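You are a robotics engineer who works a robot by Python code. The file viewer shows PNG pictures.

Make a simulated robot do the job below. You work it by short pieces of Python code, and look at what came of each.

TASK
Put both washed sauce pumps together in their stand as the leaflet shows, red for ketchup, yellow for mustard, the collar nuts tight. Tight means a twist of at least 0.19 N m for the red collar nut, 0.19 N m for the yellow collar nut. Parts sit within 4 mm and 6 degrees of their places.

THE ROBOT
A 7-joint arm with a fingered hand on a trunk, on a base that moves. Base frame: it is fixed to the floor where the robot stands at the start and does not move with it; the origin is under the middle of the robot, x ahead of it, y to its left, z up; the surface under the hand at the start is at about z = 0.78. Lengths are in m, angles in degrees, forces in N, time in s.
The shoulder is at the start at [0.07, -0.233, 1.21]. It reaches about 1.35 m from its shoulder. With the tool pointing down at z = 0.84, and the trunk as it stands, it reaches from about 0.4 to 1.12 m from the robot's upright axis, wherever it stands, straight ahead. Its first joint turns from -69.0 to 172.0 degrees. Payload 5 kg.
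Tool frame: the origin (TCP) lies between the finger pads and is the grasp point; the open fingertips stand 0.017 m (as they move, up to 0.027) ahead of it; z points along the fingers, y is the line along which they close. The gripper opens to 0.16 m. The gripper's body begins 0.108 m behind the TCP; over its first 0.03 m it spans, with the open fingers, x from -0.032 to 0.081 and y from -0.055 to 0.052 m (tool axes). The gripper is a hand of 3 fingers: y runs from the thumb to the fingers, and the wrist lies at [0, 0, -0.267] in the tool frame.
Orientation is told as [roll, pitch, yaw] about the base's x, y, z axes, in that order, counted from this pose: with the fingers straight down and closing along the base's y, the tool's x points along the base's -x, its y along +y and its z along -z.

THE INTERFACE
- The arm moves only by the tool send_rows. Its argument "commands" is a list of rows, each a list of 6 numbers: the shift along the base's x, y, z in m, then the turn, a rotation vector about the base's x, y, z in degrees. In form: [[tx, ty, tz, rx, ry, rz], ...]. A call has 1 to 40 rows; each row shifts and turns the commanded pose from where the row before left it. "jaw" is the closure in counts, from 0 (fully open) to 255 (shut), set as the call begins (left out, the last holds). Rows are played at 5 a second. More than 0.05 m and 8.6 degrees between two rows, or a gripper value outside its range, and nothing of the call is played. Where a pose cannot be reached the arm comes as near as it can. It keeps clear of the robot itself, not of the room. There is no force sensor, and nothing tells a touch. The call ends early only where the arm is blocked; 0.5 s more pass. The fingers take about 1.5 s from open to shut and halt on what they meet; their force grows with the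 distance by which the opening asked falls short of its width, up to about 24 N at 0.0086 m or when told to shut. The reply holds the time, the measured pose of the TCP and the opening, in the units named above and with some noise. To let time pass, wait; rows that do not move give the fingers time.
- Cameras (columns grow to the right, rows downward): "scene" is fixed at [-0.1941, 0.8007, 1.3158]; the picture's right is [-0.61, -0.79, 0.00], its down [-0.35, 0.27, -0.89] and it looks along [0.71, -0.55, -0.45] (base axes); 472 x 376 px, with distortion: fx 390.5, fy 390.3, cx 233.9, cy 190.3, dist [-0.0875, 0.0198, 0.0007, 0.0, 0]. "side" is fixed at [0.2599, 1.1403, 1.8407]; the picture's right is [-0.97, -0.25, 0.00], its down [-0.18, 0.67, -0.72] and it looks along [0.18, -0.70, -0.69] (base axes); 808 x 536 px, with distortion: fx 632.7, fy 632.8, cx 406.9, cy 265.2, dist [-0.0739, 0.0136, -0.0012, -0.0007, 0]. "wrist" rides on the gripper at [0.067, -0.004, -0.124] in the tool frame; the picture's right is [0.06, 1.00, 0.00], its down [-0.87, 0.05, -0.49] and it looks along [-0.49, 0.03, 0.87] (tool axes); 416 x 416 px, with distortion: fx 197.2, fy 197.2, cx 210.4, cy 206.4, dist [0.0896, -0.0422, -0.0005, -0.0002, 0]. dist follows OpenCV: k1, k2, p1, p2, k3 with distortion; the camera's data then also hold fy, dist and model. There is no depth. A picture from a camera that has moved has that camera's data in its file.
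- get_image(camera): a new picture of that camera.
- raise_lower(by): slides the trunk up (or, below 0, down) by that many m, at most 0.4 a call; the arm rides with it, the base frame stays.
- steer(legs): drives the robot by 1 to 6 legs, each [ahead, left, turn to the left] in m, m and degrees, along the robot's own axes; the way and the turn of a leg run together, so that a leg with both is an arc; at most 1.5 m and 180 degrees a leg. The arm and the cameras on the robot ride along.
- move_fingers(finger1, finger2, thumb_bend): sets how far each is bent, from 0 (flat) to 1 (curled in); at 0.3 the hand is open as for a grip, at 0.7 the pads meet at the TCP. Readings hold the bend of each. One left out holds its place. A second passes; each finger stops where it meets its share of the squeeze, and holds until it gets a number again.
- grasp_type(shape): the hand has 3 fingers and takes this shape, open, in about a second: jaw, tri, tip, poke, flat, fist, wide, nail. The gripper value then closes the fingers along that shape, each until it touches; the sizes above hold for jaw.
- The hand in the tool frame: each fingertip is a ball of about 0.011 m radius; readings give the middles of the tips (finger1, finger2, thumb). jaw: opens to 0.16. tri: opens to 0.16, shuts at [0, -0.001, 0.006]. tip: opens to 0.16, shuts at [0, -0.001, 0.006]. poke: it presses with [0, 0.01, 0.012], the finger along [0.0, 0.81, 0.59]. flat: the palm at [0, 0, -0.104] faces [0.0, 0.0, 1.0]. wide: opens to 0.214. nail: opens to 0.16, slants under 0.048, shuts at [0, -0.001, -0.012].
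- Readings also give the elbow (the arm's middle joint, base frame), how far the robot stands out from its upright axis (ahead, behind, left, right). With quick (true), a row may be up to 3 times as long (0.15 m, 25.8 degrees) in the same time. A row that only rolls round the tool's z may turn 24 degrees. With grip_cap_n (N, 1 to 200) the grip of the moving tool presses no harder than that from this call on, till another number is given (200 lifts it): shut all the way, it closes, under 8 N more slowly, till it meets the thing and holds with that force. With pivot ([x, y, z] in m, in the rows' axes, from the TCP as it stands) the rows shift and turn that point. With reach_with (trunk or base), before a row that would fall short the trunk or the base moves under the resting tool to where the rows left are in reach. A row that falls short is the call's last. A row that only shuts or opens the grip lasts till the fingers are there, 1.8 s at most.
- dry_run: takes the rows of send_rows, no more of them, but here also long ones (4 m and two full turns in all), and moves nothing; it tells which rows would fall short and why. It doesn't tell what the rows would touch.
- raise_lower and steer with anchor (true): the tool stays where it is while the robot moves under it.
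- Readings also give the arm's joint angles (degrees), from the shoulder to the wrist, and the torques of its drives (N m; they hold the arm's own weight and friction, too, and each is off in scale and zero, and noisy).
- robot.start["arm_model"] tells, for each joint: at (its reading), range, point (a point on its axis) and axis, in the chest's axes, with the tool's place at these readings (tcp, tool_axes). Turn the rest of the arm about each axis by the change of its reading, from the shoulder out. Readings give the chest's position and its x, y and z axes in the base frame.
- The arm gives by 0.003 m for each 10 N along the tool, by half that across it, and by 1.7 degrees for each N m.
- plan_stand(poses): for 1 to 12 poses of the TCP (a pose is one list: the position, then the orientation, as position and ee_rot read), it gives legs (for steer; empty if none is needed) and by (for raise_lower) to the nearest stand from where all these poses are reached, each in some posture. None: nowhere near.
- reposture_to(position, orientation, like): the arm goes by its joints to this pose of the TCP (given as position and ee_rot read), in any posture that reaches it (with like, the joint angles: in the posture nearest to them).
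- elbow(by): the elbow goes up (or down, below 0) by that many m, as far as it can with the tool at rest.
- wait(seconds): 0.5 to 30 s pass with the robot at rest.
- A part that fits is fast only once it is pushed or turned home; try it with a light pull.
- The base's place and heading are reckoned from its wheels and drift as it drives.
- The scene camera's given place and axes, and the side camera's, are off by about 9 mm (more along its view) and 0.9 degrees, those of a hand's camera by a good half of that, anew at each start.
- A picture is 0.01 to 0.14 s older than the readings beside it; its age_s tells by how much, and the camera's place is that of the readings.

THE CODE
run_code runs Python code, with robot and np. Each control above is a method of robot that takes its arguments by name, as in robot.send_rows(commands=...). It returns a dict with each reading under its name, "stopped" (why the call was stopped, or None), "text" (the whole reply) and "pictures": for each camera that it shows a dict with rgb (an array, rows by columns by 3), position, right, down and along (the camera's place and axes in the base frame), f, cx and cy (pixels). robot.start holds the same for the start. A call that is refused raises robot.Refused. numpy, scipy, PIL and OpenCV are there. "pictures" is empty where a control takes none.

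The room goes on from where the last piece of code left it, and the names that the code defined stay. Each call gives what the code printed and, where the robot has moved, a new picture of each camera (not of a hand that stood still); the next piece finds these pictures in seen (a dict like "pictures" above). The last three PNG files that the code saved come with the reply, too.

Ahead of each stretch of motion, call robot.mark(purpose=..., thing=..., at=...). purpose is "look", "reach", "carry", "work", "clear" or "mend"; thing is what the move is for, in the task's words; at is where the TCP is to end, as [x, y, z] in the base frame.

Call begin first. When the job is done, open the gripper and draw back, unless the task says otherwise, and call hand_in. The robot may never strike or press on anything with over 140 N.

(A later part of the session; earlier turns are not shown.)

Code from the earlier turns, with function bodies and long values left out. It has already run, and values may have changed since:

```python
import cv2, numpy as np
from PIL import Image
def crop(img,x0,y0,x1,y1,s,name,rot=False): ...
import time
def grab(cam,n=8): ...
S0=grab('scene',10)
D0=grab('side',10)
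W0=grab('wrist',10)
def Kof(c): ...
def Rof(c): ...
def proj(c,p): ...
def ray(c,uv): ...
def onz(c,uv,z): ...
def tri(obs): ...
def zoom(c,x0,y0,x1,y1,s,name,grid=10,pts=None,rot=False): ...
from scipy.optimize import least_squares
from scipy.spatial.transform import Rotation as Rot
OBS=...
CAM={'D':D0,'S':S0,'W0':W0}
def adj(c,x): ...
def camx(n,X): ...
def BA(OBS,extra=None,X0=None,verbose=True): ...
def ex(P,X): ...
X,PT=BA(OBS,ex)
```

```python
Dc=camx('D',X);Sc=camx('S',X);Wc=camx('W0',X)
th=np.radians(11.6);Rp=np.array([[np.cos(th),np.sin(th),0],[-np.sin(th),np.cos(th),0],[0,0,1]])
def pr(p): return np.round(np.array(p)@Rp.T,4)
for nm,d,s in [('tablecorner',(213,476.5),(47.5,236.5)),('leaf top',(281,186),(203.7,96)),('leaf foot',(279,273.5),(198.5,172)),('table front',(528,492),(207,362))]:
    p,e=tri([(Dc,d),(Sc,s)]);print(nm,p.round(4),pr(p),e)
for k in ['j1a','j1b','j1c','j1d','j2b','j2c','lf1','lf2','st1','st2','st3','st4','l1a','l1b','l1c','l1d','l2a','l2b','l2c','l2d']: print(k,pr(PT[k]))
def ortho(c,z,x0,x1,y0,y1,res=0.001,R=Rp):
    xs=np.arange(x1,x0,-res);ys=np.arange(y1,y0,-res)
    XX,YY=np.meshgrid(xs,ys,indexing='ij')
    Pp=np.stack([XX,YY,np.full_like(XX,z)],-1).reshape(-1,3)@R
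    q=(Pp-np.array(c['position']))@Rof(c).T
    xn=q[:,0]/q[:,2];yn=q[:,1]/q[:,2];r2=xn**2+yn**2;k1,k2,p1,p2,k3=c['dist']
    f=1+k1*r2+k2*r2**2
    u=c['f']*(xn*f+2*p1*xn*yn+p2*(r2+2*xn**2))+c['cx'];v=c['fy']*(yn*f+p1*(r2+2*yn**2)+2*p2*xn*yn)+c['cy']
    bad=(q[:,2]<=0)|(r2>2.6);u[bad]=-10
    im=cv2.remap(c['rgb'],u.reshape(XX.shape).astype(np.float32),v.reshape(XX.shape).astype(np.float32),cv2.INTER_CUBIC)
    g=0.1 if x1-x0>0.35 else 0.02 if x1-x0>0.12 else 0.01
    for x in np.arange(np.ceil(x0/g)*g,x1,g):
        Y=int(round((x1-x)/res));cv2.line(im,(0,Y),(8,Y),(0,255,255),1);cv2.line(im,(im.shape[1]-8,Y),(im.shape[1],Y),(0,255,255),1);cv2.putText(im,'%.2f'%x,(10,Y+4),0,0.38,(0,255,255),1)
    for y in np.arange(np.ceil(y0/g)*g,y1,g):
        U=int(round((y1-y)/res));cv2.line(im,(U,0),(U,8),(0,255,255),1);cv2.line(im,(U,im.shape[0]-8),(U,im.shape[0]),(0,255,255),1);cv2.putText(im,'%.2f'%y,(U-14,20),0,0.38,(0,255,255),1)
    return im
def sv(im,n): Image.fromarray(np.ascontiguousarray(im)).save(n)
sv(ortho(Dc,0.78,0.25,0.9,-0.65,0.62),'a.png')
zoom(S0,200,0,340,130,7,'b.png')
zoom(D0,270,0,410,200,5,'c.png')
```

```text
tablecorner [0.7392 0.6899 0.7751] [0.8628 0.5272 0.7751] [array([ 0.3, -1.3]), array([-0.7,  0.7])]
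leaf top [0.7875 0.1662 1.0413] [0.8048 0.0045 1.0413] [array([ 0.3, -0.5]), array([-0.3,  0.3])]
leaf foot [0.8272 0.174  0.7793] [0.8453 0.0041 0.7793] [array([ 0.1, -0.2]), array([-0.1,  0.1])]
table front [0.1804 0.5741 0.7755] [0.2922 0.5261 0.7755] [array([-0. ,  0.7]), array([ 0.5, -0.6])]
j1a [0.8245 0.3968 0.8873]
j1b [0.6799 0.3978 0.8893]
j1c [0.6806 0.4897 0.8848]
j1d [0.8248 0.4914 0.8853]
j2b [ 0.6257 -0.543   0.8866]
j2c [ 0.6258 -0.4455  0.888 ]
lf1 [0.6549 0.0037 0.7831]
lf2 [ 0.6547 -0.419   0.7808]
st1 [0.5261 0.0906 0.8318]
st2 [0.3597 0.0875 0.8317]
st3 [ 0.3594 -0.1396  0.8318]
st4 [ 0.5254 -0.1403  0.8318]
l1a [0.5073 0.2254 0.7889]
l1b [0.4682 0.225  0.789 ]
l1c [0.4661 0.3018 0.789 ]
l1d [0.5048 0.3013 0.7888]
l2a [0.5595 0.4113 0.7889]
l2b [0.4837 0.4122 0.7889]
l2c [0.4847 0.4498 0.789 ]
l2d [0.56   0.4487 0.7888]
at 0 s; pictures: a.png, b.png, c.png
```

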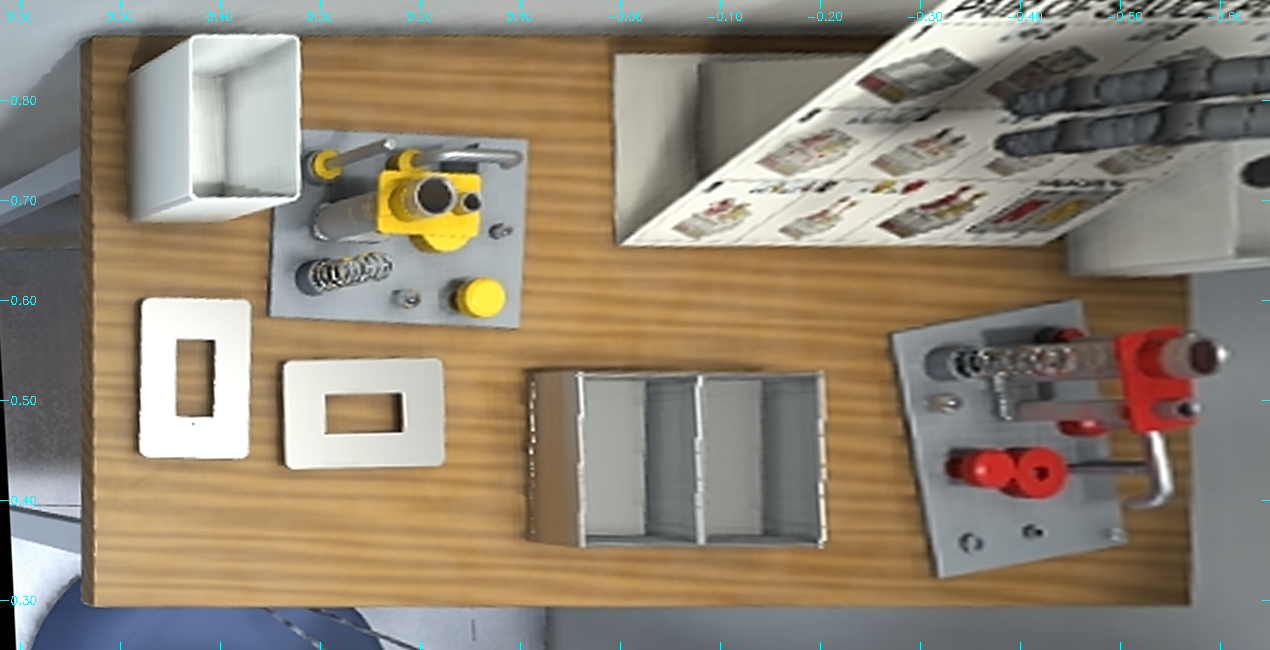

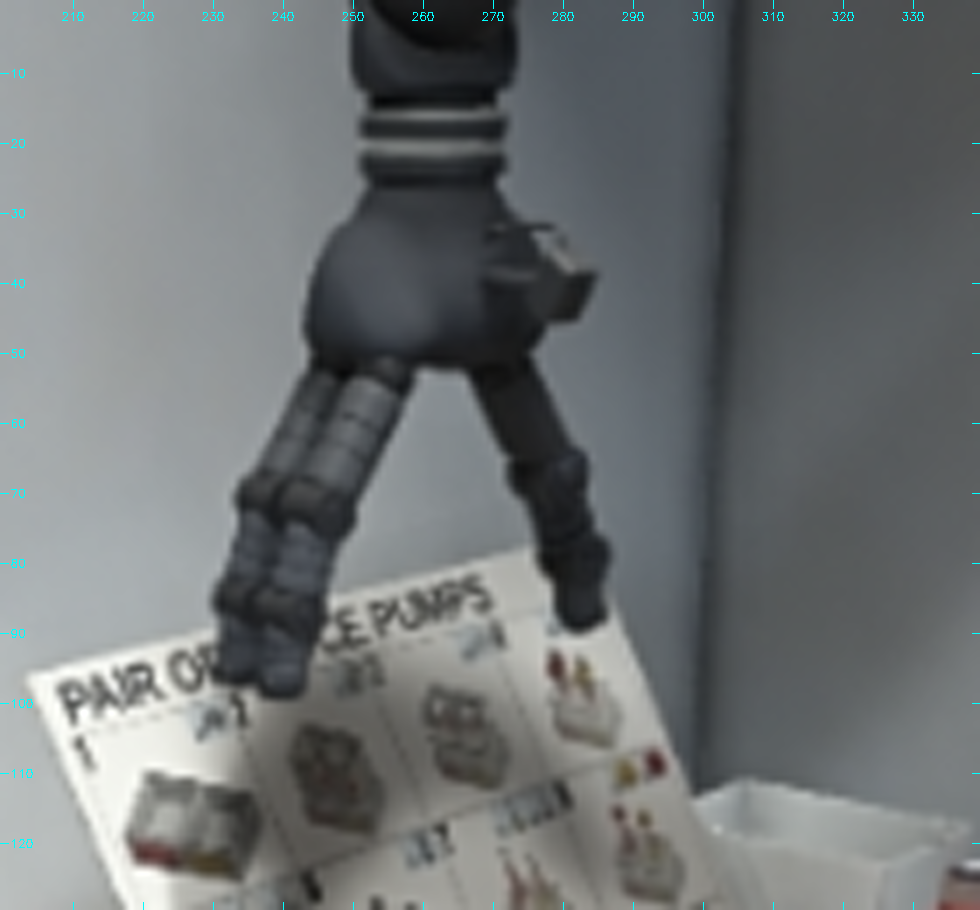

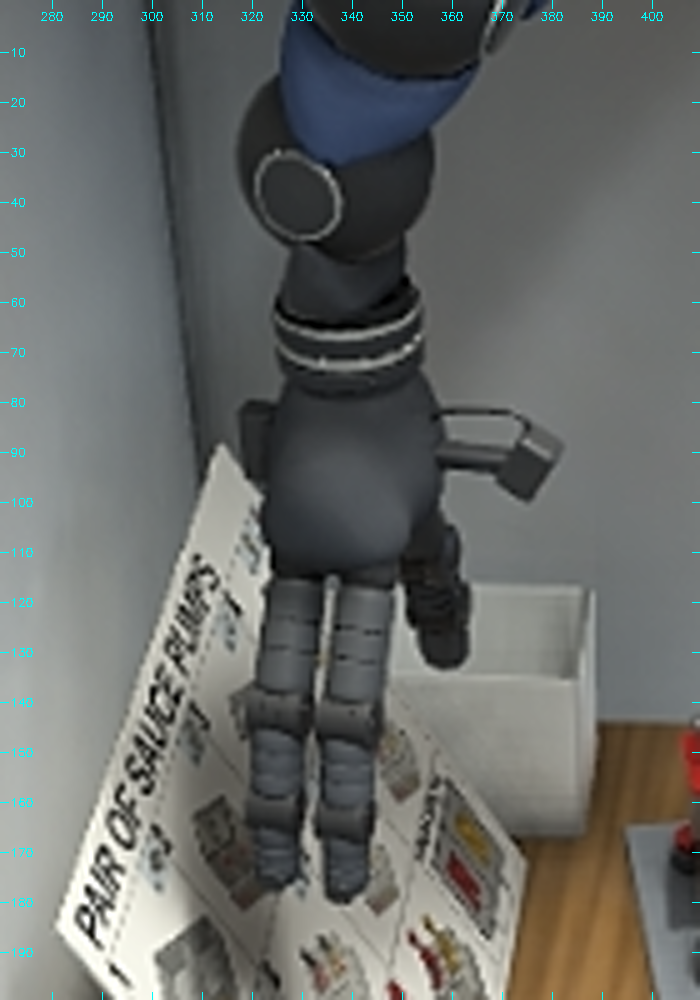

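```python
def l2(c,uvs):
    return [(np.array(c['position'])[:2],ray(c,uv)[0][:2]) for uv in uvs]
A=np.zeros((2,2));b=np.zeros(2)
for o,d in l2(Sc,[(304.3,10),(299.3,110)])+l2(Dc,[(300.7,10),(309.3,85)]):
    d=d/np.linalg.norm(d);M=np.eye(2)-np.outer(d,d);A+=M;b+=M@o
c=np.linalg.solve(A,b);print('corner',c,pr([*c,0]))
R0=np.diag([-1.,1,-1])
def Rtool(rpy): return Rot.from_euler('xyz',rpy,degrees=True).as_matrix()@R0
def unp(p): return np.array(p,float)@Rp
ST=dict(robot.start)
def drypose(list_):
    p=np.array(ST['position']);R=Rtool(ST['ee_rot']);rows=[]
    for q,rpy in list_:
        R2=Rtool(rpy);rows.append([*(np.array(q)-p),*Rot.from_matrix(R2@R.T).as_rotvec(degrees=True)]);p=np.array(q);R=R2
    r=robot.dry_run(commands=[[float(a) for a in x] for x in rows]);print(r['text']);return r
r=drypose([(unp([0.62,-0.3,1.02]),[0,0,11.6]),(unp([0.698,-0.494,0.95]),[0,0,101.6]),(unp([0.698,-0.494,0.87]),[0,0,101.6]),(unp([0.698,-0.494,1.05]),[0,0,101.6]),(unp([0.443,-0.08,1.0]),[0,0,101.6]),(unp([0.443,-0.08,0.87]),[0,0,101.6]),(unp([0.443,-0.08,1.0]),[0,0,101.6]),(unp([0.752,0.444,0.95]),[0,0,101.6]),(unp([0.752,0.444,0.87]),[0,0,101.6])])
print(r.keys())
```

```text
corner [ 0.98388974 -0.46301356] [ 0.8707 -0.6514  0.    ]
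would fall short: row 8, 9 (row 8: joint 2, 5 at its end (1 is at the shoulder); short by 0.142 m and 0.0 degrees; no clear posture reaches the last pose from here; it does with the base 0.141 m ahead and 0.141 to the left; it does with the tool turned by [29.0, 6.0, 0.0] degrees about the base axes; with reach_with the robot looks for a place from which the rows are in reach)
fingertips at the last pose, as now bent (base frame): [[0.561, 0.554, 0.864], [0.555, 0.584, 0.864], [0.736, 0.605, 0.866]]
dict_keys(['stopped', 'text', 'would fall short', 'fingertips at the last pose, as now bent (base frame)', 'pictures'])
at 0 s; pictures: scene, wrist, side
```

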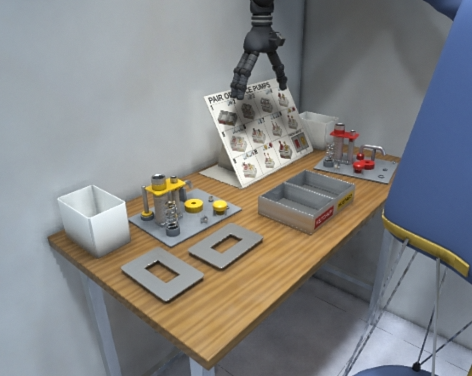

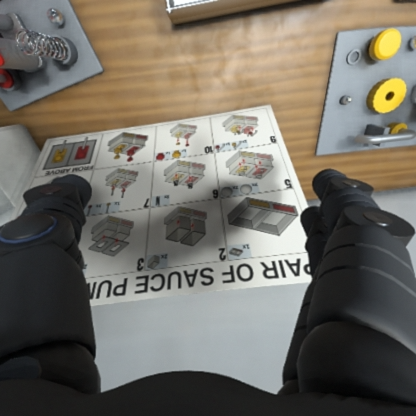

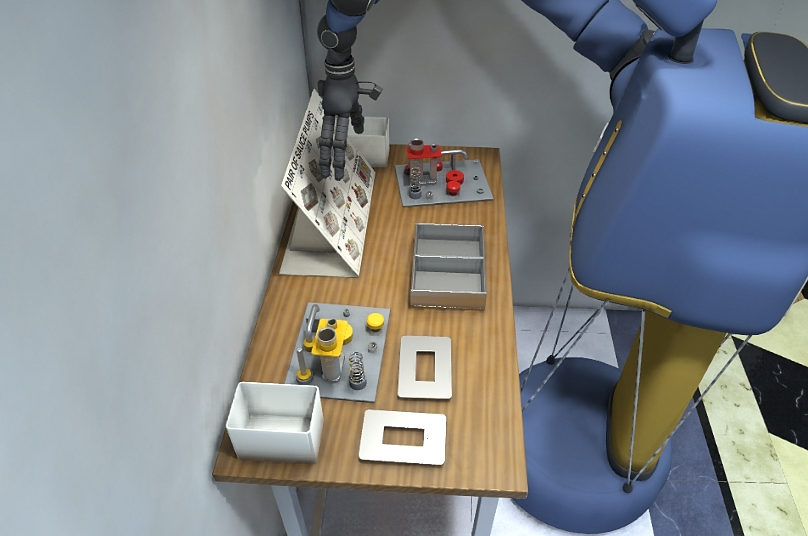

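```python
AM=robot.start['arm_model']
q0=np.array(AM['at']);JP=np.array(AM['point']);JA=np.array(AM['axis']);JA=JA/np.linalg.norm(JA,axis=1,keepdims=True)
LIM=np.array(AM['range'])
def fk(q):
    R=np.eye(3);t=np.zeros(3);pts=[];axs=[]
    for i in range(7):
        pts.append(R@JP[i]+t);axs.append(R@JA[i])
        Ri=Rot.from_rotvec(JA[i]*np.radians(q[i]-q0[i])).as_matrix()
        t=t+R@(JP[i]-Ri@JP[i]);R=R@Ri
    return R@np.array(AM['tcp'])+t,R@np.array(AM['tool_axes']).T,np.array(pts),np.array(axs)
def chest(bx,by,hd,dz=0):
    R=Rot.from_euler('z',hd,degrees=True).as_matrix();return np.array([bx,by,0])+R@np.array([0.007,-0.005,1.2095+dz]),R
def ik(p,base,qi=None,zt=np.array([0,0,-1.])):
    c,Rc=chest(*base);pl=Rc.T@(np.array(p)-c)
    def f(x):
        q=np.r_[x,85];t,R,pts,_=fk(q)
        m=(x-LIM[:6].mean(1))/(np.diff(LIM[:6],axis=1)[:,0]/2)
        return np.r_[(t-pl)*300,(R[:,2]-Rc.T@zt)*100,0.3*m**4]
    s=least_squares(f,np.clip(q0[:6] if qi is None else qi,LIM[:6,0]+1,LIM[:6,1]-1),bounds=(LIM[:6,0],LIM[:6,1]))
    q=np.r_[s.x,85];t,R,pts,_=fk(q)
    return s.x,np.linalg.norm(t-pl),np.min(np.minimum(s.x-LIM[:6,0],LIM[:6,1]-s.x)),pr(Rc@pts[3]+c)
KP={'jarL':[0.752,0.444,0.87],'jarLup':[0.74,0.44,1.0],'lid2':[0.522,0.43,0.80],'lid1':[0.487,0.263,0.8],'ypist':[0.73,0.31,0.86],'stL':[0.443,0.03,0.9],'stLup':[0.46,0.03,1.08],'stR':[0.443,-0.08,0.9],'stRup':[0.46,-0.08,1.08],'rbs':[0.369,-0.405,0.8],'rq':[0.366,-0.48,0.8],'jarR':[0.698,-0.494,0.87],'jarRup':[0.68,-0.494,1.05]}
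for base in [(0,0,0,0),(0,0,20,0),(0,0,30,0),(-0.03,0.15,11.6,0),(-0.04,0.2,11.6,0),(-0.04,0.2,20,0),(-0.04,0.2,11.6,0.15),(-0.05,0.28,11.6,0.1)]:
    print(base)
    for k,p in KP.items():
        q,e,m,el=ik(unp(p),base);print('   ',k,q.round(0),round(e,3),round(m),el.round(2))
print(robot.plan_stand(poses=[[*map(float,unp(p)),0,0,101.6] for p in list(KP.values())[:12]])['text'])
```

```text
(0, 0, 0, 0)
    jarL [ 93. -23. -92.  65. -76.   3.] 0.068 0 [ 0.56 -0.1   1.23]
    jarLup [108. -23. -94.  67. -73.  18.] 0.064 0 [ 0.54 -0.09  1.37]
    lid2 [ 82. -23. -90.  86. -83.  -7.] 0.048 0 [ 0.56 -0.1   1.15]
    lid1 [ 104.  -20. -107.  103.  -66.    8.] 0.0 3 [ 0.56 -0.12  1.32]
    ypist [ 95. -23. -96.  64. -84.   7.] 0.006 0 [ 0.56 -0.1   1.25]
    stL [ 118.    3. -108.  132.  -59.   11.] 0.0 12 [ 0.51 -0.34  1.47]
    stLup [ 134.    9. -101.  128.  -59.   32.] 0.0 16 [ 0.41 -0.38  1.6 ]
    stR [ 119.   15. -113.  138.  -60.    8.] 0.0 6 [ 0.48 -0.45  1.46]
    stRup [ 135.   21. -105.  134.  -61.   31.] 0.0 10 [ 0.37 -0.49  1.58]
    rbs [ 117.   59. -135.  144.  -67.   -8.] 0.0 0 [ 0.21 -0.76  1.33]
    rq [ 111.   73. -124.  140.  -76.   -6.] 0.0 4 [ 0.11 -0.8   1.27]
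    jarR [ 114.   44. -125.  100.  -69.   14.] 0.0 15 [ 0.34 -0.69  1.36]
    jarRup [ 133.   41. -132.  101.  -73.   28.] 0.0 11 [ 0.28 -0.66  1.49]
(0, 0, 20, 0)
    jarL [ 106.  -18. -119.   59.  -68.   30.] 0.0 5 [0.58 0.06 1.34]
    jarLup [ 118.  -18. -120.   63.  -66.   41.] 0.0 5 [0.54 0.05 1.44]
    lid2 [ 103.  -16. -111.   90.  -66.   13.] 0.0 7 [0.59 0.04 1.32]
    lid1 [ 107.   -2. -113.  114.  -61.    6.] 0.0 21 [ 0.63 -0.09  1.36]
    ypist [ 109.   -3. -117.   83.  -64.   22.] 0.0 20 [ 0.62 -0.08  1.37]
    stL [ 119.   20. -114.  142.  -60.    7.] 0.0 2 [ 0.6  -0.31  1.46]
    stLup [ 136.   27. -106.  138.  -62.   31.] 0.0 6 [ 0.5  -0.39  1.58]
    stR [ 140.   16. -147.  144.  -32.    9.] 0.023 0 [ 0.49 -0.3   1.61]
    stRup [ 161.   27. -139.  144.  -39.   32.] 0.001 0 [ 0.33 -0.43  1.69]
    rbs [-36. 147. -31. 144.  -5.  -6.] 0.036 0 [ 0.44 -0.5   1.57]
    rq [-29. 143. -42. 144.  -4.  -8.] 0.009 0 [ 0.39 -0.54  1.58]
    jarR [ 124.   74. -130.  109.  -81.    6.] 0.0 3 [ 0.34 -0.72  1.3 ]
    jarRup [ 152.   67. -147.  110.  -84.   20.] 0.025 0 [ 0.32 -0.7   1.41]
(0, 0, 30, 0)
    jarL [ 107.   -5. -120.   70.  -65.   27.] 0.0 18 [0.62 0.05 1.36]
    jarLup [ 118.   -5. -122.   72.  -65.   37.] 0.0 18 [0.59 0.04 1.46]
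    lid2 [ 105.   -6. -114.   96.  -63.   12.] 0.0 17 [0.63 0.05 1.34]
    lid1 [ 107.    7. -116.  120.  -61.    4.] 0.0 23 [ 0.67 -0.07  1.36]
    ypist [ 109.    9. -119.   91.  -63.   19.] 0.0 21 [ 0.67 -0.09  1.38]
    stL [ 142.   10. -147.  144.  -27.    8.] 0.016 0 [ 0.51 -0.16  1.63]
    stLup [ 139.   36. -109.  143.  -64.   32.] 0.0 1 [ 0.54 -0.38  1.56]
    stR [ 138.   31. -147.  144.  -43.   12.] 0.049 0 [ 0.56 -0.35  1.56]
    stRup [ 166.   33. -147.  144.  -43.   37.] 0.027 0 [ 0.37 -0.43  1.67]
    rbs [-28. 140. -50. 144.  -0.  -6.] 0.045 0 [ 0.47 -0.5   1.56]
    rq [-19. 138. -62. 144.  -1.  -7.] 0.014 0 [ 0.4  -0.54  1.58]
    jarR [ -9. 118. -18. 115. -54.  15.] 0.0 29 [ 0.37 -0.65  1.46]
    jarRup [ 151.   75. -147.  108.  -84.   14.] 0.151 0 [ 0.41 -0.68  1.34]
(-0.03, 0.15, 11.6, 0)
    jarL [ 108.  -12. -116.   76.  -65.   25.] 0.0 11 [0.59 0.06 1.37]
    jarLup [ 120.  -11. -116.   78.  -64.   36.] 0.0 12 [0.55 0.06 1.47]
    lid2 [ 105.  -10. -111.  105.  -63.    9.] 0.0 13 [0.6  0.05 1.34]
    lid1 [ 107.    4. -115.  125.  -61.    2.] 0.0 19 [ 0.61 -0.09  1.37]
    ypist [ 110.    2. -117.   93.  -63.   19.] 0.0 21 [ 0.61 -0.07  1.39]
    stL [ 141.   13. -147.  144.  -29.    7.] 0.011 0 [ 0.44 -0.19  1.62]
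    stLup [ 139.   37. -110.  142.  -65.   32.] 0.0 2 [ 0.39 -0.39  1.56]
    stR [ 138.   35. -147.  144.  -46.    9.] 0.021 0 [ 0.41 -0.39  1.54]
    stRup [ 144.   49. -118.  144.  -71.   32.] 0.0 0 [ 0.31 -0.48  1.52]
    rbs [  1. 114. -32. 137. -51.  -4.] 0.0 7 [ 0.1  -0.6   1.43]
    rq [ 11. 115. -44. 131. -51.   1.] 0.0 13 [ 0.06 -0.6   1.43]
    jarR [ 120.   68. -130.   94.  -78.   10.] 0.0 6 [ 0.29 -0.59  1.31]
    jarRup [ 146.   62. -147.   95.  -84.   23.] 0.0 0 [ 0.26 -0.57  1.43]
(-0.04, 0.2, 11.6, 0)
    jarL [ 109.   -6. -116.   82.  -64.   23.] 0.0 17 [0.6  0.07 1.38]
    jarLup [ 121.   -6. -117.   84.  -63.   34.] 0.0 17 [0.56 0.06 1.48]
    lid2 [ 106.   -6. -112.  110.  -62.    7.] 0.0 17 [0.61 0.06 1.35]
    lid1 [ 108.    9. -116.  129.  -61.    0.] 0.0 15 [ 0.61 -0.09  1.37]
    ypist [ 110.    7. -118.   97.  -62.   17.] 0.0 22 [ 0.6  -0.06  1.39]
    stL [ 139.   23. -147.  144.  -37.    8.] 0.018 0 [ 0.44 -0.23  1.59]
    stLup [ 141.   42. -114.  143.  -68.   32.] 0.0 1 [ 0.36 -0.38  1.54]
    stR [ 139.   46. -147.  144.  -54.    9.] 0.02 0 [ 0.36 -0.42  1.5 ]
    stRup [ 148.   55. -123.  143.  -75.   32.] 0.0 1 [ 0.27 -0.47  1.5 ]
    rbs [  8. 115. -40. 133. -51.  -1.] 0.0 11 [ 0.07 -0.55  1.43]
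    rq [ 14. 116. -48. 126. -50.   4.] 0.0 18 [ 0.04 -0.55  1.43]
    jarR [ 120.   69. -130.   89.  -79.   11.] 0.0 5 [ 0.28 -0.55  1.3 ]
    jarRup [ 145.   64. -147.   90.  -84.   21.] 0.011 0 [ 0.25 -0.53  1.41]
(-0.04, 0.2, 20, 0)
    jarL [ 110.    4. -119.   88.  -63.   21.] 0.0 21 [0.63 0.06 1.39]
    jarLup [ 122.    4. -119.   91.  -63.   31.] 0.0 21 [0.59 0.05 1.49]
    lid2 [ 107.    2. -115.  115.  -61.    6.] 0.0 23 [0.64 0.07 1.36]
    lid1 [ 107.   18. -118.  133.  -62.   -2.] 0.0 11 [ 0.65 -0.08  1.36]
    ypist [ 111.   17. -119.  103.  -63.   15.] 0.0 21 [ 0.64 -0.07  1.39]
    stL [ 138.   36. -147.  144.  -47.   11.] 0.04 0 [ 0.48 -0.28  1.54]
    stLup [ 165.   37. -147.  144.  -47.   35.] 0.017 0 [ 0.3  -0.31  1.65]
    stR [ 141.   61. -147.  144.  -67.   11.] 0.039 0 [ 0.38 -0.46  1.42]
    stRup [ 168.   57. -147.  144.  -71.   35.] 0.016 0 [ 0.27 -0.46  1.53]
    rbs [ 30. 120. -66. 134. -50.  -1.] 0.0 10 [ 0.07 -0.53  1.43]
    rq [ 34. 121. -71. 126. -49.   3.] 0.0 18 [ 0.04 -0.53  1.44]
    jarR [ 139.   82. -145.   91.  -84.    6.] 0.0 0 [ 0.28 -0.55  1.27]
    jarRup [ 147.   74. -147.   87.  -84.   14.] 0.102 0 [ 0.3  -0.53  1.34]
(-0.04, 0.2, 11.6, 0.15)
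    jarL [  95.   -7. -116.   76.  -65.   11.] 0.0 16 [0.62 0.07 1.4 ]
    jarLup [ 108.   -6. -116.   84.  -64.   21.] 0.0 17 [0.61 0.06 1.52]
    lid2 [  90.   -6. -116.  103.  -65.   -5.] 0.0 17 [0.63 0.06 1.35]
    lid1 [  91.    9. -120.  121.  -63.  -14.] 0.0 21 [ 0.63 -0.09  1.35]
    ypist [  96.    6. -117.   92.  -63.    6.] 0.0 21 [ 0.63 -0.06  1.41]
    stL [ 101.   38. -123.  142.  -66.  -14.] 0.0 2 [ 0.53 -0.35  1.43]
    stLup [ 144.   24. -147.  144.  -37.   12.] 0.009 0 [ 0.4  -0.24  1.77]
    stR [ 101.   56. -123.  142.  -70.  -14.] 0.0 2 [ 0.41 -0.48  1.41]
    stRup [ 143.   45. -147.  144.  -55.   12.] 0.011 0 [ 0.34 -0.41  1.67]
    rbs [ -5. 101. -38. 125. -48. -13.] 0.0 19 [ 0.11 -0.59  1.45]
    rq [  2. 104. -48. 118. -43.  -7.] 0.0 26 [ 0.09 -0.58  1.47]
    jarR [  95.   70. -115.   85.  -71.    4.] 0.0 13 [ 0.3  -0.55  1.37]
    jarRup [ 126.   70. -134.   91.  -81.   11.] 0.0 3 [ 0.26 -0.55  1.47]
(-0.05, 0.28, 11.6, 0.1)
    jarL [ 101.    1. -117.   88.  -63.   12.] 0.0 21 [0.63 0.07 1.41]
    jarLup [ 113.    2. -117.   93.  -62.   22.] 0.0 22 [0.6  0.06 1.52]
    lid2 [  96.    1. -117.  114.  -63.   -5.] 0.0 21 [0.64 0.07 1.36]
    lid1 [  96.   18. -121.  129.  -63.  -13.] 0.0 15 [ 0.62 -0.09  1.35]
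    ypist [ 102.   15. -118.  100.  -63.    7.] 0.0 21 [ 0.62 -0.06  1.41]
    stL [ 124.   40. -147.  144.  -49.   -7.] 0.01 0 [ 0.47 -0.29  1.54]
    stLup [ 150.   39. -147.  144.  -50.   20.] 0.015 0 [ 0.33 -0.29  1.68]
    stR [ 111.   69. -125.  144.  -75.   -7.] 0.0 0 [ 0.3  -0.46  1.38]
    stRup [ 154.   60. -147.  144.  -69.   18.] 0.003 0 [ 0.24 -0.43  1.57]
    rbs [  7. 108. -50. 121. -45.  -3.] 0.0 23 [ 0.08 -0.49  1.46]
    rq [ 10. 109. -55. 113. -43.   2.] 0.0 31 [ 0.07 -0.49  1.47]
    jarR [ 103.   72. -120.   78.  -74.    8.] 0.0 10 [ 0.29 -0.47  1.34]
    jarRup [ 134.   70. -140.   82.  -84.   15.] 0.0 0 [ 0.25 -0.47  1.44]
legs: [[0.0, 0.15, 0.0]]
by: 0.1
at 0 s; pictures: scene, wrist, side
```

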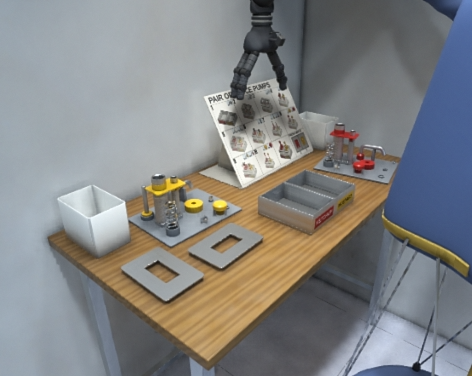

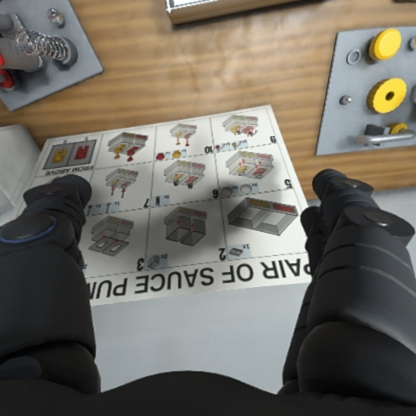

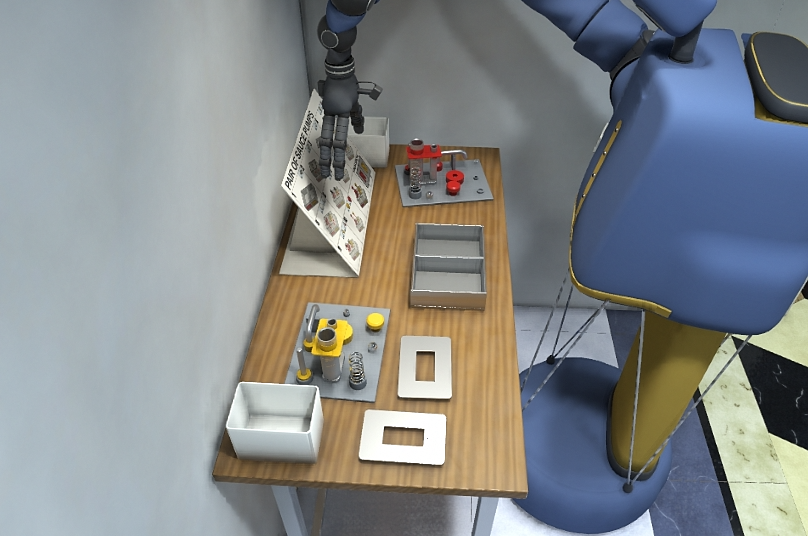

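```python
def fkv(Q):
    n=len(Q);R=np.tile(np.eye(3),(n,1,1));t=np.zeros((n,3));pts=[];axs=[]
    for i in range(Q.shape[1]):
        pts.append(R@JP[i]+t);axs.append(R@JA[i])
        Ri=Rot.from_rotvec(np.radians(Q[:,i]-q0[i])[:,None]*JA[i]).as_matrix()
        t=t+np.einsum('nij,nj->ni',R,JP[i]-Ri@JP[i]);R=R@Ri
    return R@np.array(AM['tcp'])+t,R@np.array(AM['tool_axes'])[2],np.stack(pts,1),np.stack(axs,1)
def ikv(Pl,j5,Qi=None,it=40):
    n=len(Pl);Q=np.tile(q0[:6],(n,1)) if Qi is None else Qi.copy()
    for k in range(it):
        t,z,pts,ax=fkv(Q)
        J=np.zeros((n,6,6))
        J[:,:3]=np.cross(ax,t[:,None]-pts).transpose(0,2,1)
        J[:,3:5]=np.cross(ax,z[:,None]).transpose(0,2,1)[:,:2]*.3
        w=0.02;J[:,5,4]=w
        e=np.c_[Pl-t,-z[:,:2]*.3,w*np.radians(j5-Q[:,4])]
        for rep in range(2):
            dq=np.linalg.solve(J.transpose(0,2,1)@J+1e-4*np.eye(6),np.einsum('nji,nj->ni',J,e)[...,None])[...,0]
            blk=((Q<=LIM[:6,0]+.01)&(dq<0))|((Q>=LIM[:6,1]-.01)&(dq>0));J=J*(~blk)[:,None,:]
        dq=np.degrees(dq);dq/=np.maximum(1,np.abs(dq).max(1,keepdims=True)/8)
        Q=np.clip(Q+dq,LIM[:6,0],LIM[:6,1])
    t,z,pts,ax=fkv(Q)
    return Q,np.linalg.norm(Pl-t,axis=1)+np.linalg.norm(z[:,:2],axis=1)*.3,pts
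import itertools
bases=[(*unp([a,b,0])[:2],h,dz) for a in (-0.15,-0.1,-0.05,0) for b in (0.15,0.2,0.25,0.3,0.35,0.4) for h in (-15,-8,0,8,15) for dz in (0,0.1,0.2)]
KPa=np.array([unp(p) for p in KP.values()])
Pl=np.concatenate([(KPa-chest(*b)[0])@chest(*b)[1] for b in bases])
t0=time.time();out={}
for j5 in (-80,-62):
    Q,e,pts=ikv(Pl,j5);out[j5]=(Q.reshape(len(bases),-1,6),e.reshape(len(bases),-1),pts.reshape(len(bases),-1,6,3))
print(time.time()-t0)
res=[]
for i,b in enumerate(bases):
    c,Rc=chest(*b)
    ely=[((out[j][2][i,:,3]@Rc.T+c)@Rp.T)[:,1].min() for j in (-80,-62)]
    Q=out[-62][0][i];m=np.minimum(Q-LIM[:6,0],LIM[:6,1]-Q).min()
    res.append((pr([*b[:2],0])[:2],b[2],b[3],round(out[-62][1][i].max(),3),round(m,1),np.round(ely,3),Q[:,3].min().round()))
for r in sorted(res,key=lambda r:-min(r[4]/100,r[5][1]+0.56))[:25]: print(r)
```

```text
2.9400243759155273
(array([0.  , 0.35]), -8, 0.2, np.float64(0.0), np.float64(5.7), array([-0.43 , -0.456]), np.float64(51.0))
(array([-0.1,  0.3]), 0, 0.2, np.float64(0.0), np.float64(3.7), array([-0.48 , -0.501]), np.float64(43.0))
(array([-0.05,  0.3 ]), 0, 0.2, np.float64(0.0), np.float64(3.5), array([-0.48 , -0.505]), np.float64(56.0))
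(array([-0. ,  0.4]), -8, 0.2, np.float64(0.0), np.float64(3.5), array([-0.381, -0.406]), np.float64(39.0))
(array([-0.05,  0.35]), -8, 0.2, np.float64(0.0), np.float64(2.6), array([-0.431, -0.454]), np.float64(37.0))
(array([-0. ,  0.4]), -15, 0.2, np.float64(0.0), np.float64(2.1), array([-0.378, -0.402]), np.float64(27.0))
(array([-0.05,  0.35]), 0, 0.2, np.float64(0.0), np.float64(1.8), array([-0.43 , -0.455]), np.float64(47.0))
(array([0. , 0.3]), 0, 0.2, np.float64(0.0), np.float64(1.8), array([-0.476, -0.506]), np.float64(65.0))
(array([-0.15,  0.25]), 8, 0.2, np.float64(0.0), np.float64(1.4), array([-0.523, -0.543]), np.float64(43.0))
(array([-0.1 ,  0.35]), 0, 0.2, np.float64(0.0), np.float64(1.2), array([-0.43 , -0.451]), np.float64(30.0))
(array([-0.05,  0.4 ]), -8, 0.2, np.float64(0.0), np.float64(1.2), array([-0.381, -0.404]), np.float64(12.0))
(array([0. , 0.3]), -8, 0.2, np.float64(0.0), np.float64(0.7), array([-0.48 , -0.506]), np.float64(59.0))
(array([0.  , 0.35]), 0, 0.2, np.float64(0.0), np.float64(0.6), array([-0.426, -0.456]), np.float64(58.0))
(array([-0.05,  0.25]), 0, 0.2, np.float64(0.0), np.float64(2.5), array([-0.53 , -0.555]), np.float64(60.0))
(array([0.  , 0.25]), 0, 0.2, np.float64(0.0), np.float64(3.2), array([-0.527, -0.556]), np.float64(70.0))
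(array([-0.1 ,  0.25]), 8, 0.2, np.float64(0.0), np.float64(0.1), array([-0.525, -0.549]), np.float64(57.0))
(array([-0.15,  0.2 ]), -15, 0, np.float64(0.18), np.float64(0.0), array([-0.584, -0.558]), np.float64(39.0))
(array([-0.15,  0.25]), -15, 0, np.float64(0.141), np.float64(0.0), array([-0.537, -0.512]), np.float64(25.0))
(array([-0.15,  0.25]), -15, 0.1, np.float64(0.147), np.float64(0.0), array([-0.532, -0.524]), np.float64(16.0))
(array([-0.15,  0.25]), -15, 0.2, np.float64(0.154), np.float64(0.0), array([-0.509, -0.522]), np.float64(21.0))
(array([-0.15,  0.25]), -8, 0, np.float64(0.08), np.float64(0.0), array([-0.547, -0.523]), np.float64(38.0))
(array([-0.15,  0.25]), -8, 0.1, np.float64(0.085), np.float64(0.0), array([-0.542, -0.535]), np.float64(35.0))
(array([-0.15,  0.25]), -8, 0.2, np.float64(0.092), np.float64(0.0), array([-0.52 , -0.534]), np.float64(20.0))
(array([-0.15,  0.25]), 0, 0, np.float64(0.017), np.float64(0.0), array([-0.552, -0.535]), np.float64(42.0))
(array([-0.15,  0.25]), 0, 0.1, np.float64(0.02), np.float64(0.0), array([-0.547, -0.543]), np.float64(38.0))
at 0 s; pictures: none, as the robot has not moved
```

```python
def show_base(b,j5s=(-78,-62)):
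    c,Rc=chest(*b);Pl=(KPa-c)@Rc
    print('base',np.round(b,3))
    o=[ikv(Pl,j) for j in j5s]
    for i,k in enumerate(KP):
        print('  %-7s'%k,*[f"{Q[i].round().astype(int)} {e[i]:.3f} {pr(Rc@pts[i,3]+c).round(2)}" for Q,e,pts in o])
for a,b,h,dz in [(-0.1,0.28,0,0.2),(-0.1,0.28,4,0.25),(-0.08,0.28,2,0.3)]:
    show_base((*unp([a,b,0])[:2],h,dz))
for uv in [(715,10),(620,320),(530,305)]:
    d=ray(Dc,uv)[0]@Rp.T;o=np.array(Dc['position'])@Rp.T
    print(uv,o+d*(-0.651-o[1])/d[1])
```

```text
base [-0.154  0.254  0.     0.2  ]
  jarL    [  80  -18 -101   44  -78    0] 0.000 [0.47 0.14 1.32] [  91  -21 -124   52  -62   21] 0.000 [0.47 0.16 1.4 ]
  jarLup  [  94  -15 -105   58  -78   12] 0.000 [0.48 0.11 1.44] [ 103  -18 -122   63  -62   27] 0.000 [0.47 0.13 1.51]
  lid2    [  74   -6 -102   86  -78  -15] 0.000 [0.46 0.02 1.25] [  86  -10 -118   89  -62   -3] 0.000 [0.48 0.06 1.36]
  lid1    [  74   12 -102  103  -78  -18] 0.000 [ 0.43 -0.15  1.25] [  87    7 -119  104  -62  -10] 0.000 [ 0.46 -0.11  1.36]
  ypist   [ 80  -2 -99  64 -78  -5] 0.000 [ 0.47 -0.02  1.31] [  91   -6 -120   69  -62   12] 0.000 [0.48 0.01 1.41]
  stL     [  84   37 -103  121  -78  -13] 0.000 [ 0.31 -0.36  1.35] [  98   32 -123  122  -62   -8] 0.000 [ 0.35 -0.33  1.46]
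  stLup   [ 105   37 -105  126  -78    6] 0.000 [ 0.31 -0.36  1.52] [ 118   32 -124  127  -62    9] 0.000 [ 0.3  -0.32  1.63]
  stR     [  82   49 -101  120  -78  -12] 0.000 [ 0.23 -0.43  1.35] [  99   44 -125  121  -62   -8] 0.000 [ 0.26 -0.41  1.46]
  stRup   [ 108   48 -110  124  -78    6] 0.000 [ 0.22 -0.43  1.52] [ 123   42 -131  125  -62   10] 0.000 [ 0.23 -0.39  1.63]
  rbs     [ 37  70 -54 100 -78 -18] 0.000 [-0.03 -0.5   1.25] [  79   72 -109  102  -62   -9] 0.000 [ 0.01 -0.52  1.36]
  rq      [ 33  71 -48  92 -78 -16] 0.000 [-0.05 -0.5   1.25] [  78   74 -107   95  -62   -5] 0.000 [-0.01 -0.52  1.36]
  jarR    [ 78  39 -91  39 -78   1] 0.000 [ 0.3  -0.37  1.32] [  90   37 -126   47  -62   24] 0.000 [ 0.31 -0.37  1.39]
  jarRup  [ 101   44 -118   56  -78   18] 0.000 [ 0.26 -0.41  1.48] [ 111   39 -142   61  -62   32] 0.000 [ 0.28 -0.38  1.54]
base [-0.154  0.254  4.     0.25 ]
  jarL    [ 75 -13 -96  44 -78  -8] 0.000 [0.48 0.13 1.32] [  86  -16 -123   52  -62   16] 0.000 [0.49 0.15 1.41]
  jarLup  [  89  -10 -103   59  -78    6] 0.000 [0.5  0.1  1.44] [  99  -13 -122   64  -62   22] 0.000 [0.49 0.12 1.52]
  lid2    [  68   -1 -100   84  -78  -20] 0.000 [0.46 0.02 1.25] [  81   -6 -118   87  -62   -7] 0.000 [0.49 0.06 1.36]
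  lid1    [  68   16 -100  101  -78  -24] 0.000 [ 0.43 -0.15  1.25] [  81   11 -118  103  -62  -15] 0.000 [ 0.47 -0.11  1.36]
  ypist   [ 75   2 -95  64 -78 -11] 0.000 [ 0.48 -0.02  1.31] [  87   -1 -119   68  -62    7] 0.000 [0.5  0.01 1.41]
  stL     [  76   42 -100  120  -78  -18] 0.000 [ 0.32 -0.37  1.35] [  92   37 -122  121  -62  -14] 0.000 [ 0.36 -0.34  1.46]
  stLup   [ 100   42 -106  127  -78    0] 0.000 [ 0.33 -0.36  1.53] [ 114   36 -126  128  -62    3] 0.000 [ 0.33 -0.33  1.64]
  stR     [ 73  54 -95 119 -78 -18] 0.000 [ 0.23 -0.43  1.35] [  93   49 -123  120  -62  -13] 0.000 [ 0.27 -0.42  1.46]
  stRup   [ 102   53 -109  126  -78    1] 0.000 [ 0.24 -0.43  1.53] [ 119   47 -133  126  -62    4] 0.000 [ 0.25 -0.4   1.64]
  rbs     [ 14  68 -31  97 -78 -23] 0.000 [-0.04 -0.48  1.25] [ 53  76 -84  99 -62 -13] 0.000 [ 0.01 -0.51  1.36]
  rq      [ 12  68 -24  89 -78 -21] 0.000 [-0.05 -0.48  1.25] [ 50  77 -79  92 -62  -9] 0.000 [-0.01 -0.51  1.36]
  jarR    [ 70  43 -77  38 -78  -8] 0.000 [ 0.3  -0.37  1.32] [  84   43 -119   46  -62   19] 0.000 [ 0.32 -0.37  1.4 ]
  jarRup  [  96   51 -111   58  -78   12] 0.000 [ 0.26 -0.42  1.49] [ 108   46 -139   63  -62   27] 0.000 [ 0.28 -0.4   1.56]
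base [-0.135  0.258  2.     0.3  ]
  jarL    [ 69 -16 -90  41 -78 -17] 0.000 [0.47 0.14 1.32] [  81  -19 -122   49  -62   13] 0.000 [0.49 0.16 1.41]
  jarLup  [  84  -12 -102   59  -78    1] 0.000 [0.51 0.09 1.45] [  94  -15 -121   64  -62   18] 0.000 [0.51 0.12 1.53]
  lid2    [ 62  -3 -99  81 -78 -26] 0.000 [0.45 0.02 1.25] [  76   -8 -119   84  -62  -11] 0.000 [0.49 0.06 1.36]
  lid1    [ 61  15 -98  97 -78 -29] 0.000 [ 0.41 -0.15  1.24] [  76   10 -118   99  -62  -19] 0.000 [ 0.47 -0.12  1.36]
  ypist   [ 69   0 -92  61 -78 -17] 0.000 [ 0.47 -0.02  1.31] [  82   -3 -117   66  -62    3] 0.000 [0.51 0.01 1.42]
  stL     [ 69  40 -98 118 -78 -24] 0.000 [ 0.31 -0.37  1.35] [  85   36 -120  119  -62  -18] 0.000 [ 0.37 -0.34  1.46]
  stLup   [  94   40 -105  127  -78   -5] 0.000 [ 0.34 -0.37  1.53] [ 108   35 -125  128  -62   -2] 0.000 [ 0.36 -0.33  1.64]
  stR     [ 64  51 -90 116 -78 -23] 0.000 [ 0.22 -0.43  1.35] [  85   48 -118  117  -62  -17] 0.000 [ 0.28 -0.42  1.46]
  stRup   [  94   52 -106  125  -78   -5] 0.000 [ 0.25 -0.44  1.53] [ 111   46 -130  126  -62   -1] 0.000 [ 0.27 -0.41  1.64]
  rbs     [ 11  62 -26  94 -78 -28] 0.000 [-0.05 -0.46  1.25] [ 39  72 -70  96 -62 -17] 0.000 [ 0.   -0.5   1.36]
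  rq      [  9  62 -21  86 -78 -27] 0.000 [-0.05 -0.46  1.25] [ 36  73 -65  89 -62 -13] 0.000 [-0.01 -0.51  1.36]
  jarR    [ 63  39 -64  34 -78 -18] 0.000 [ 0.31 -0.36  1.32] [  78   41 -113   43  -62   15] 0.000 [ 0.33 -0.37  1.41]
  jarRup  [  88   50 -102   58  -78    6] 0.000 [ 0.27 -0.43  1.49] [ 102   46 -133   63  -62   23] 0.000 [ 0.29 -0.41  1.57]
(715, 10) [-0.25216683 -0.651       1.19328115]
(620, 320) [-0.28600604 -0.651      -0.06143184]
(530, 305) [ 0.0862697  -0.651       0.00464363]
at 0 s; pictures: none, as the robot has not moved
```

```python
robot.mark(purpose="reach",thing="left jar",at=[0.648,0.586,0.872])
r=robot.steer(legs=[[-0.131,0.29,2.0]]);print(r['text'])
r=robot.raise_lower(by=0.2,anchor=True);print(r['text']);ST=r
```

```text
t: 2.5
position: [0.5554, 0.3422, 1.0637]
ee_rot: [0.0, 0.1, 2.1]
grip_width: 0.1602
shape: jaw
bend: [0.3, 0.3, 0.3]
fingertips: [[0.0149, 0.09, 0.0059], [-0.0154, 0.0901, 0.0065], [0.0002, -0.0917, 0.0048]]
joint angles: [116.8, 18.8, -99.3, 104.6, -83.2, 24.2, 85.1]
joint torques: [46.54, 2.7, 17.95, -3.19, 0.34, 0.89, 0.73]
elbow: [0.4308, -0.0706, 1.4499]
trunk travel left (down, up): [-0.6, 0.34]
robot x, y, heading: [-0.1387, 0.2906, 2.3]
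stands out: [0.746, 0.28, 0.28, 0.458]
chest position: [-0.1313, 0.2858, 1.2088]
chest axes: [[0.9993, 0.0361, -0.0045], [-0.0361, 0.9993, 0.0019], [0.0045, -0.0018, 1.0]]
t: 6.0
position: [0.5555, 0.3419, 1.0617]
ee_rot: [0.2, 0.1, 2.0]
grip_width: 0.1602
shape: jaw
bend: [0.3, 0.3, 0.3]
fingertips: [[0.0149, 0.09, 0.0059], [-0.0154, 0.0901, 0.0065], [0.0002, -0.0917, 0.0048]]
joint angles: [104.0, 18.1, -106.5, 106.7, -74.7, 9.1, 87.9]
joint torques: [50.53, 1.86, 19.29, 0.77, 0.42, 1.01, 0.79]
elbow: [0.478, -0.0635, 1.5323]
trunk travel left (down, up): [-0.8, 0.14]
robot x, y, heading: [-0.1385, 0.2903, 2.3]
stands out: [0.739, 0.28, 0.28, 0.458]
chest position: [-0.1305, 0.2834, 1.4076]
chest axes: [[0.9993, 0.0359, -0.005], [-0.0358, 0.9994, 0.0023], [0.005, -0.0022, 1.0]]
at 6 s; pictures: scene, wrist, side
```

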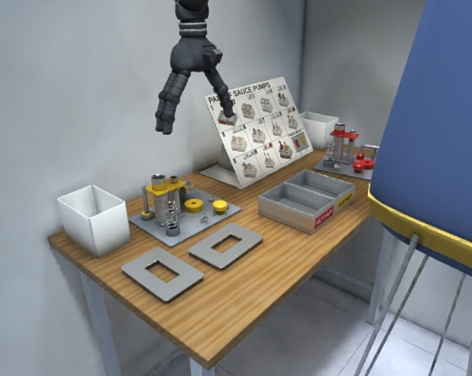

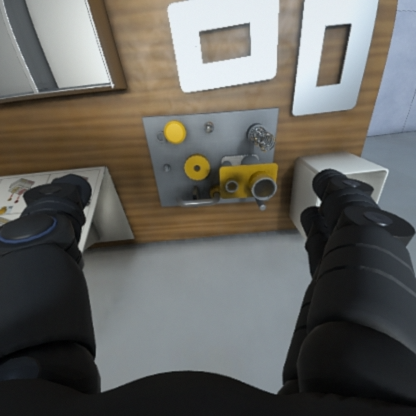

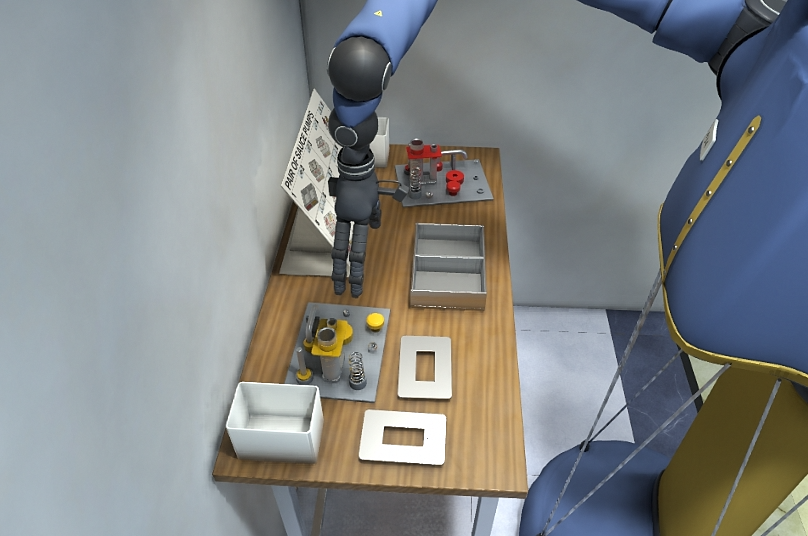

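```python
def grab(cam,n=6):
    ims=[];ds=[]
    for i in range(n):
        r=robot.get_image(camera=cam);d=r['pictures'][cam];ds.append(d)
        ims.append(d['rgb'].astype(np.float32))
    d=dict(d); d['rgb']=np.clip(np.mean(ims,0)+0.5,0,255).astype(np.uint8)
    d['position']=np.mean([x['position'] for x in ds],0)
    R=Rot.from_matrix([Rof(x) for x in ds]).mean().as_matrix()
    d['right'],d['down'],d['along']=R
    d['sd']=np.std([x['position'] for x in ds],0);d['last']=r
    return d
W1=grab('wrist',10);S1=grab('scene');D1=grab('side')
print(W1['sd'],W1['last']['text'],W1['last'].keys())
CAM['W1']=W1
W1c=camx('W1',X)
pts=proj(W1c,list(PT.values()))
zoom(W1,130,90,300,230,7,'a.png',pts=pts)
zoom(W1,160,0,400,130,5,'b.png',pts=pts)
zoom(W1,280,130,410,260,7,'c.png',pts=pts)
```

```text
[0.00000000e+00 5.55111512e-17 2.22044605e-16] taken dict_keys(['stopped', 'text', 'taken', 'pictures'])
at 6 s; pictures: a.png, b.png, c.png
```

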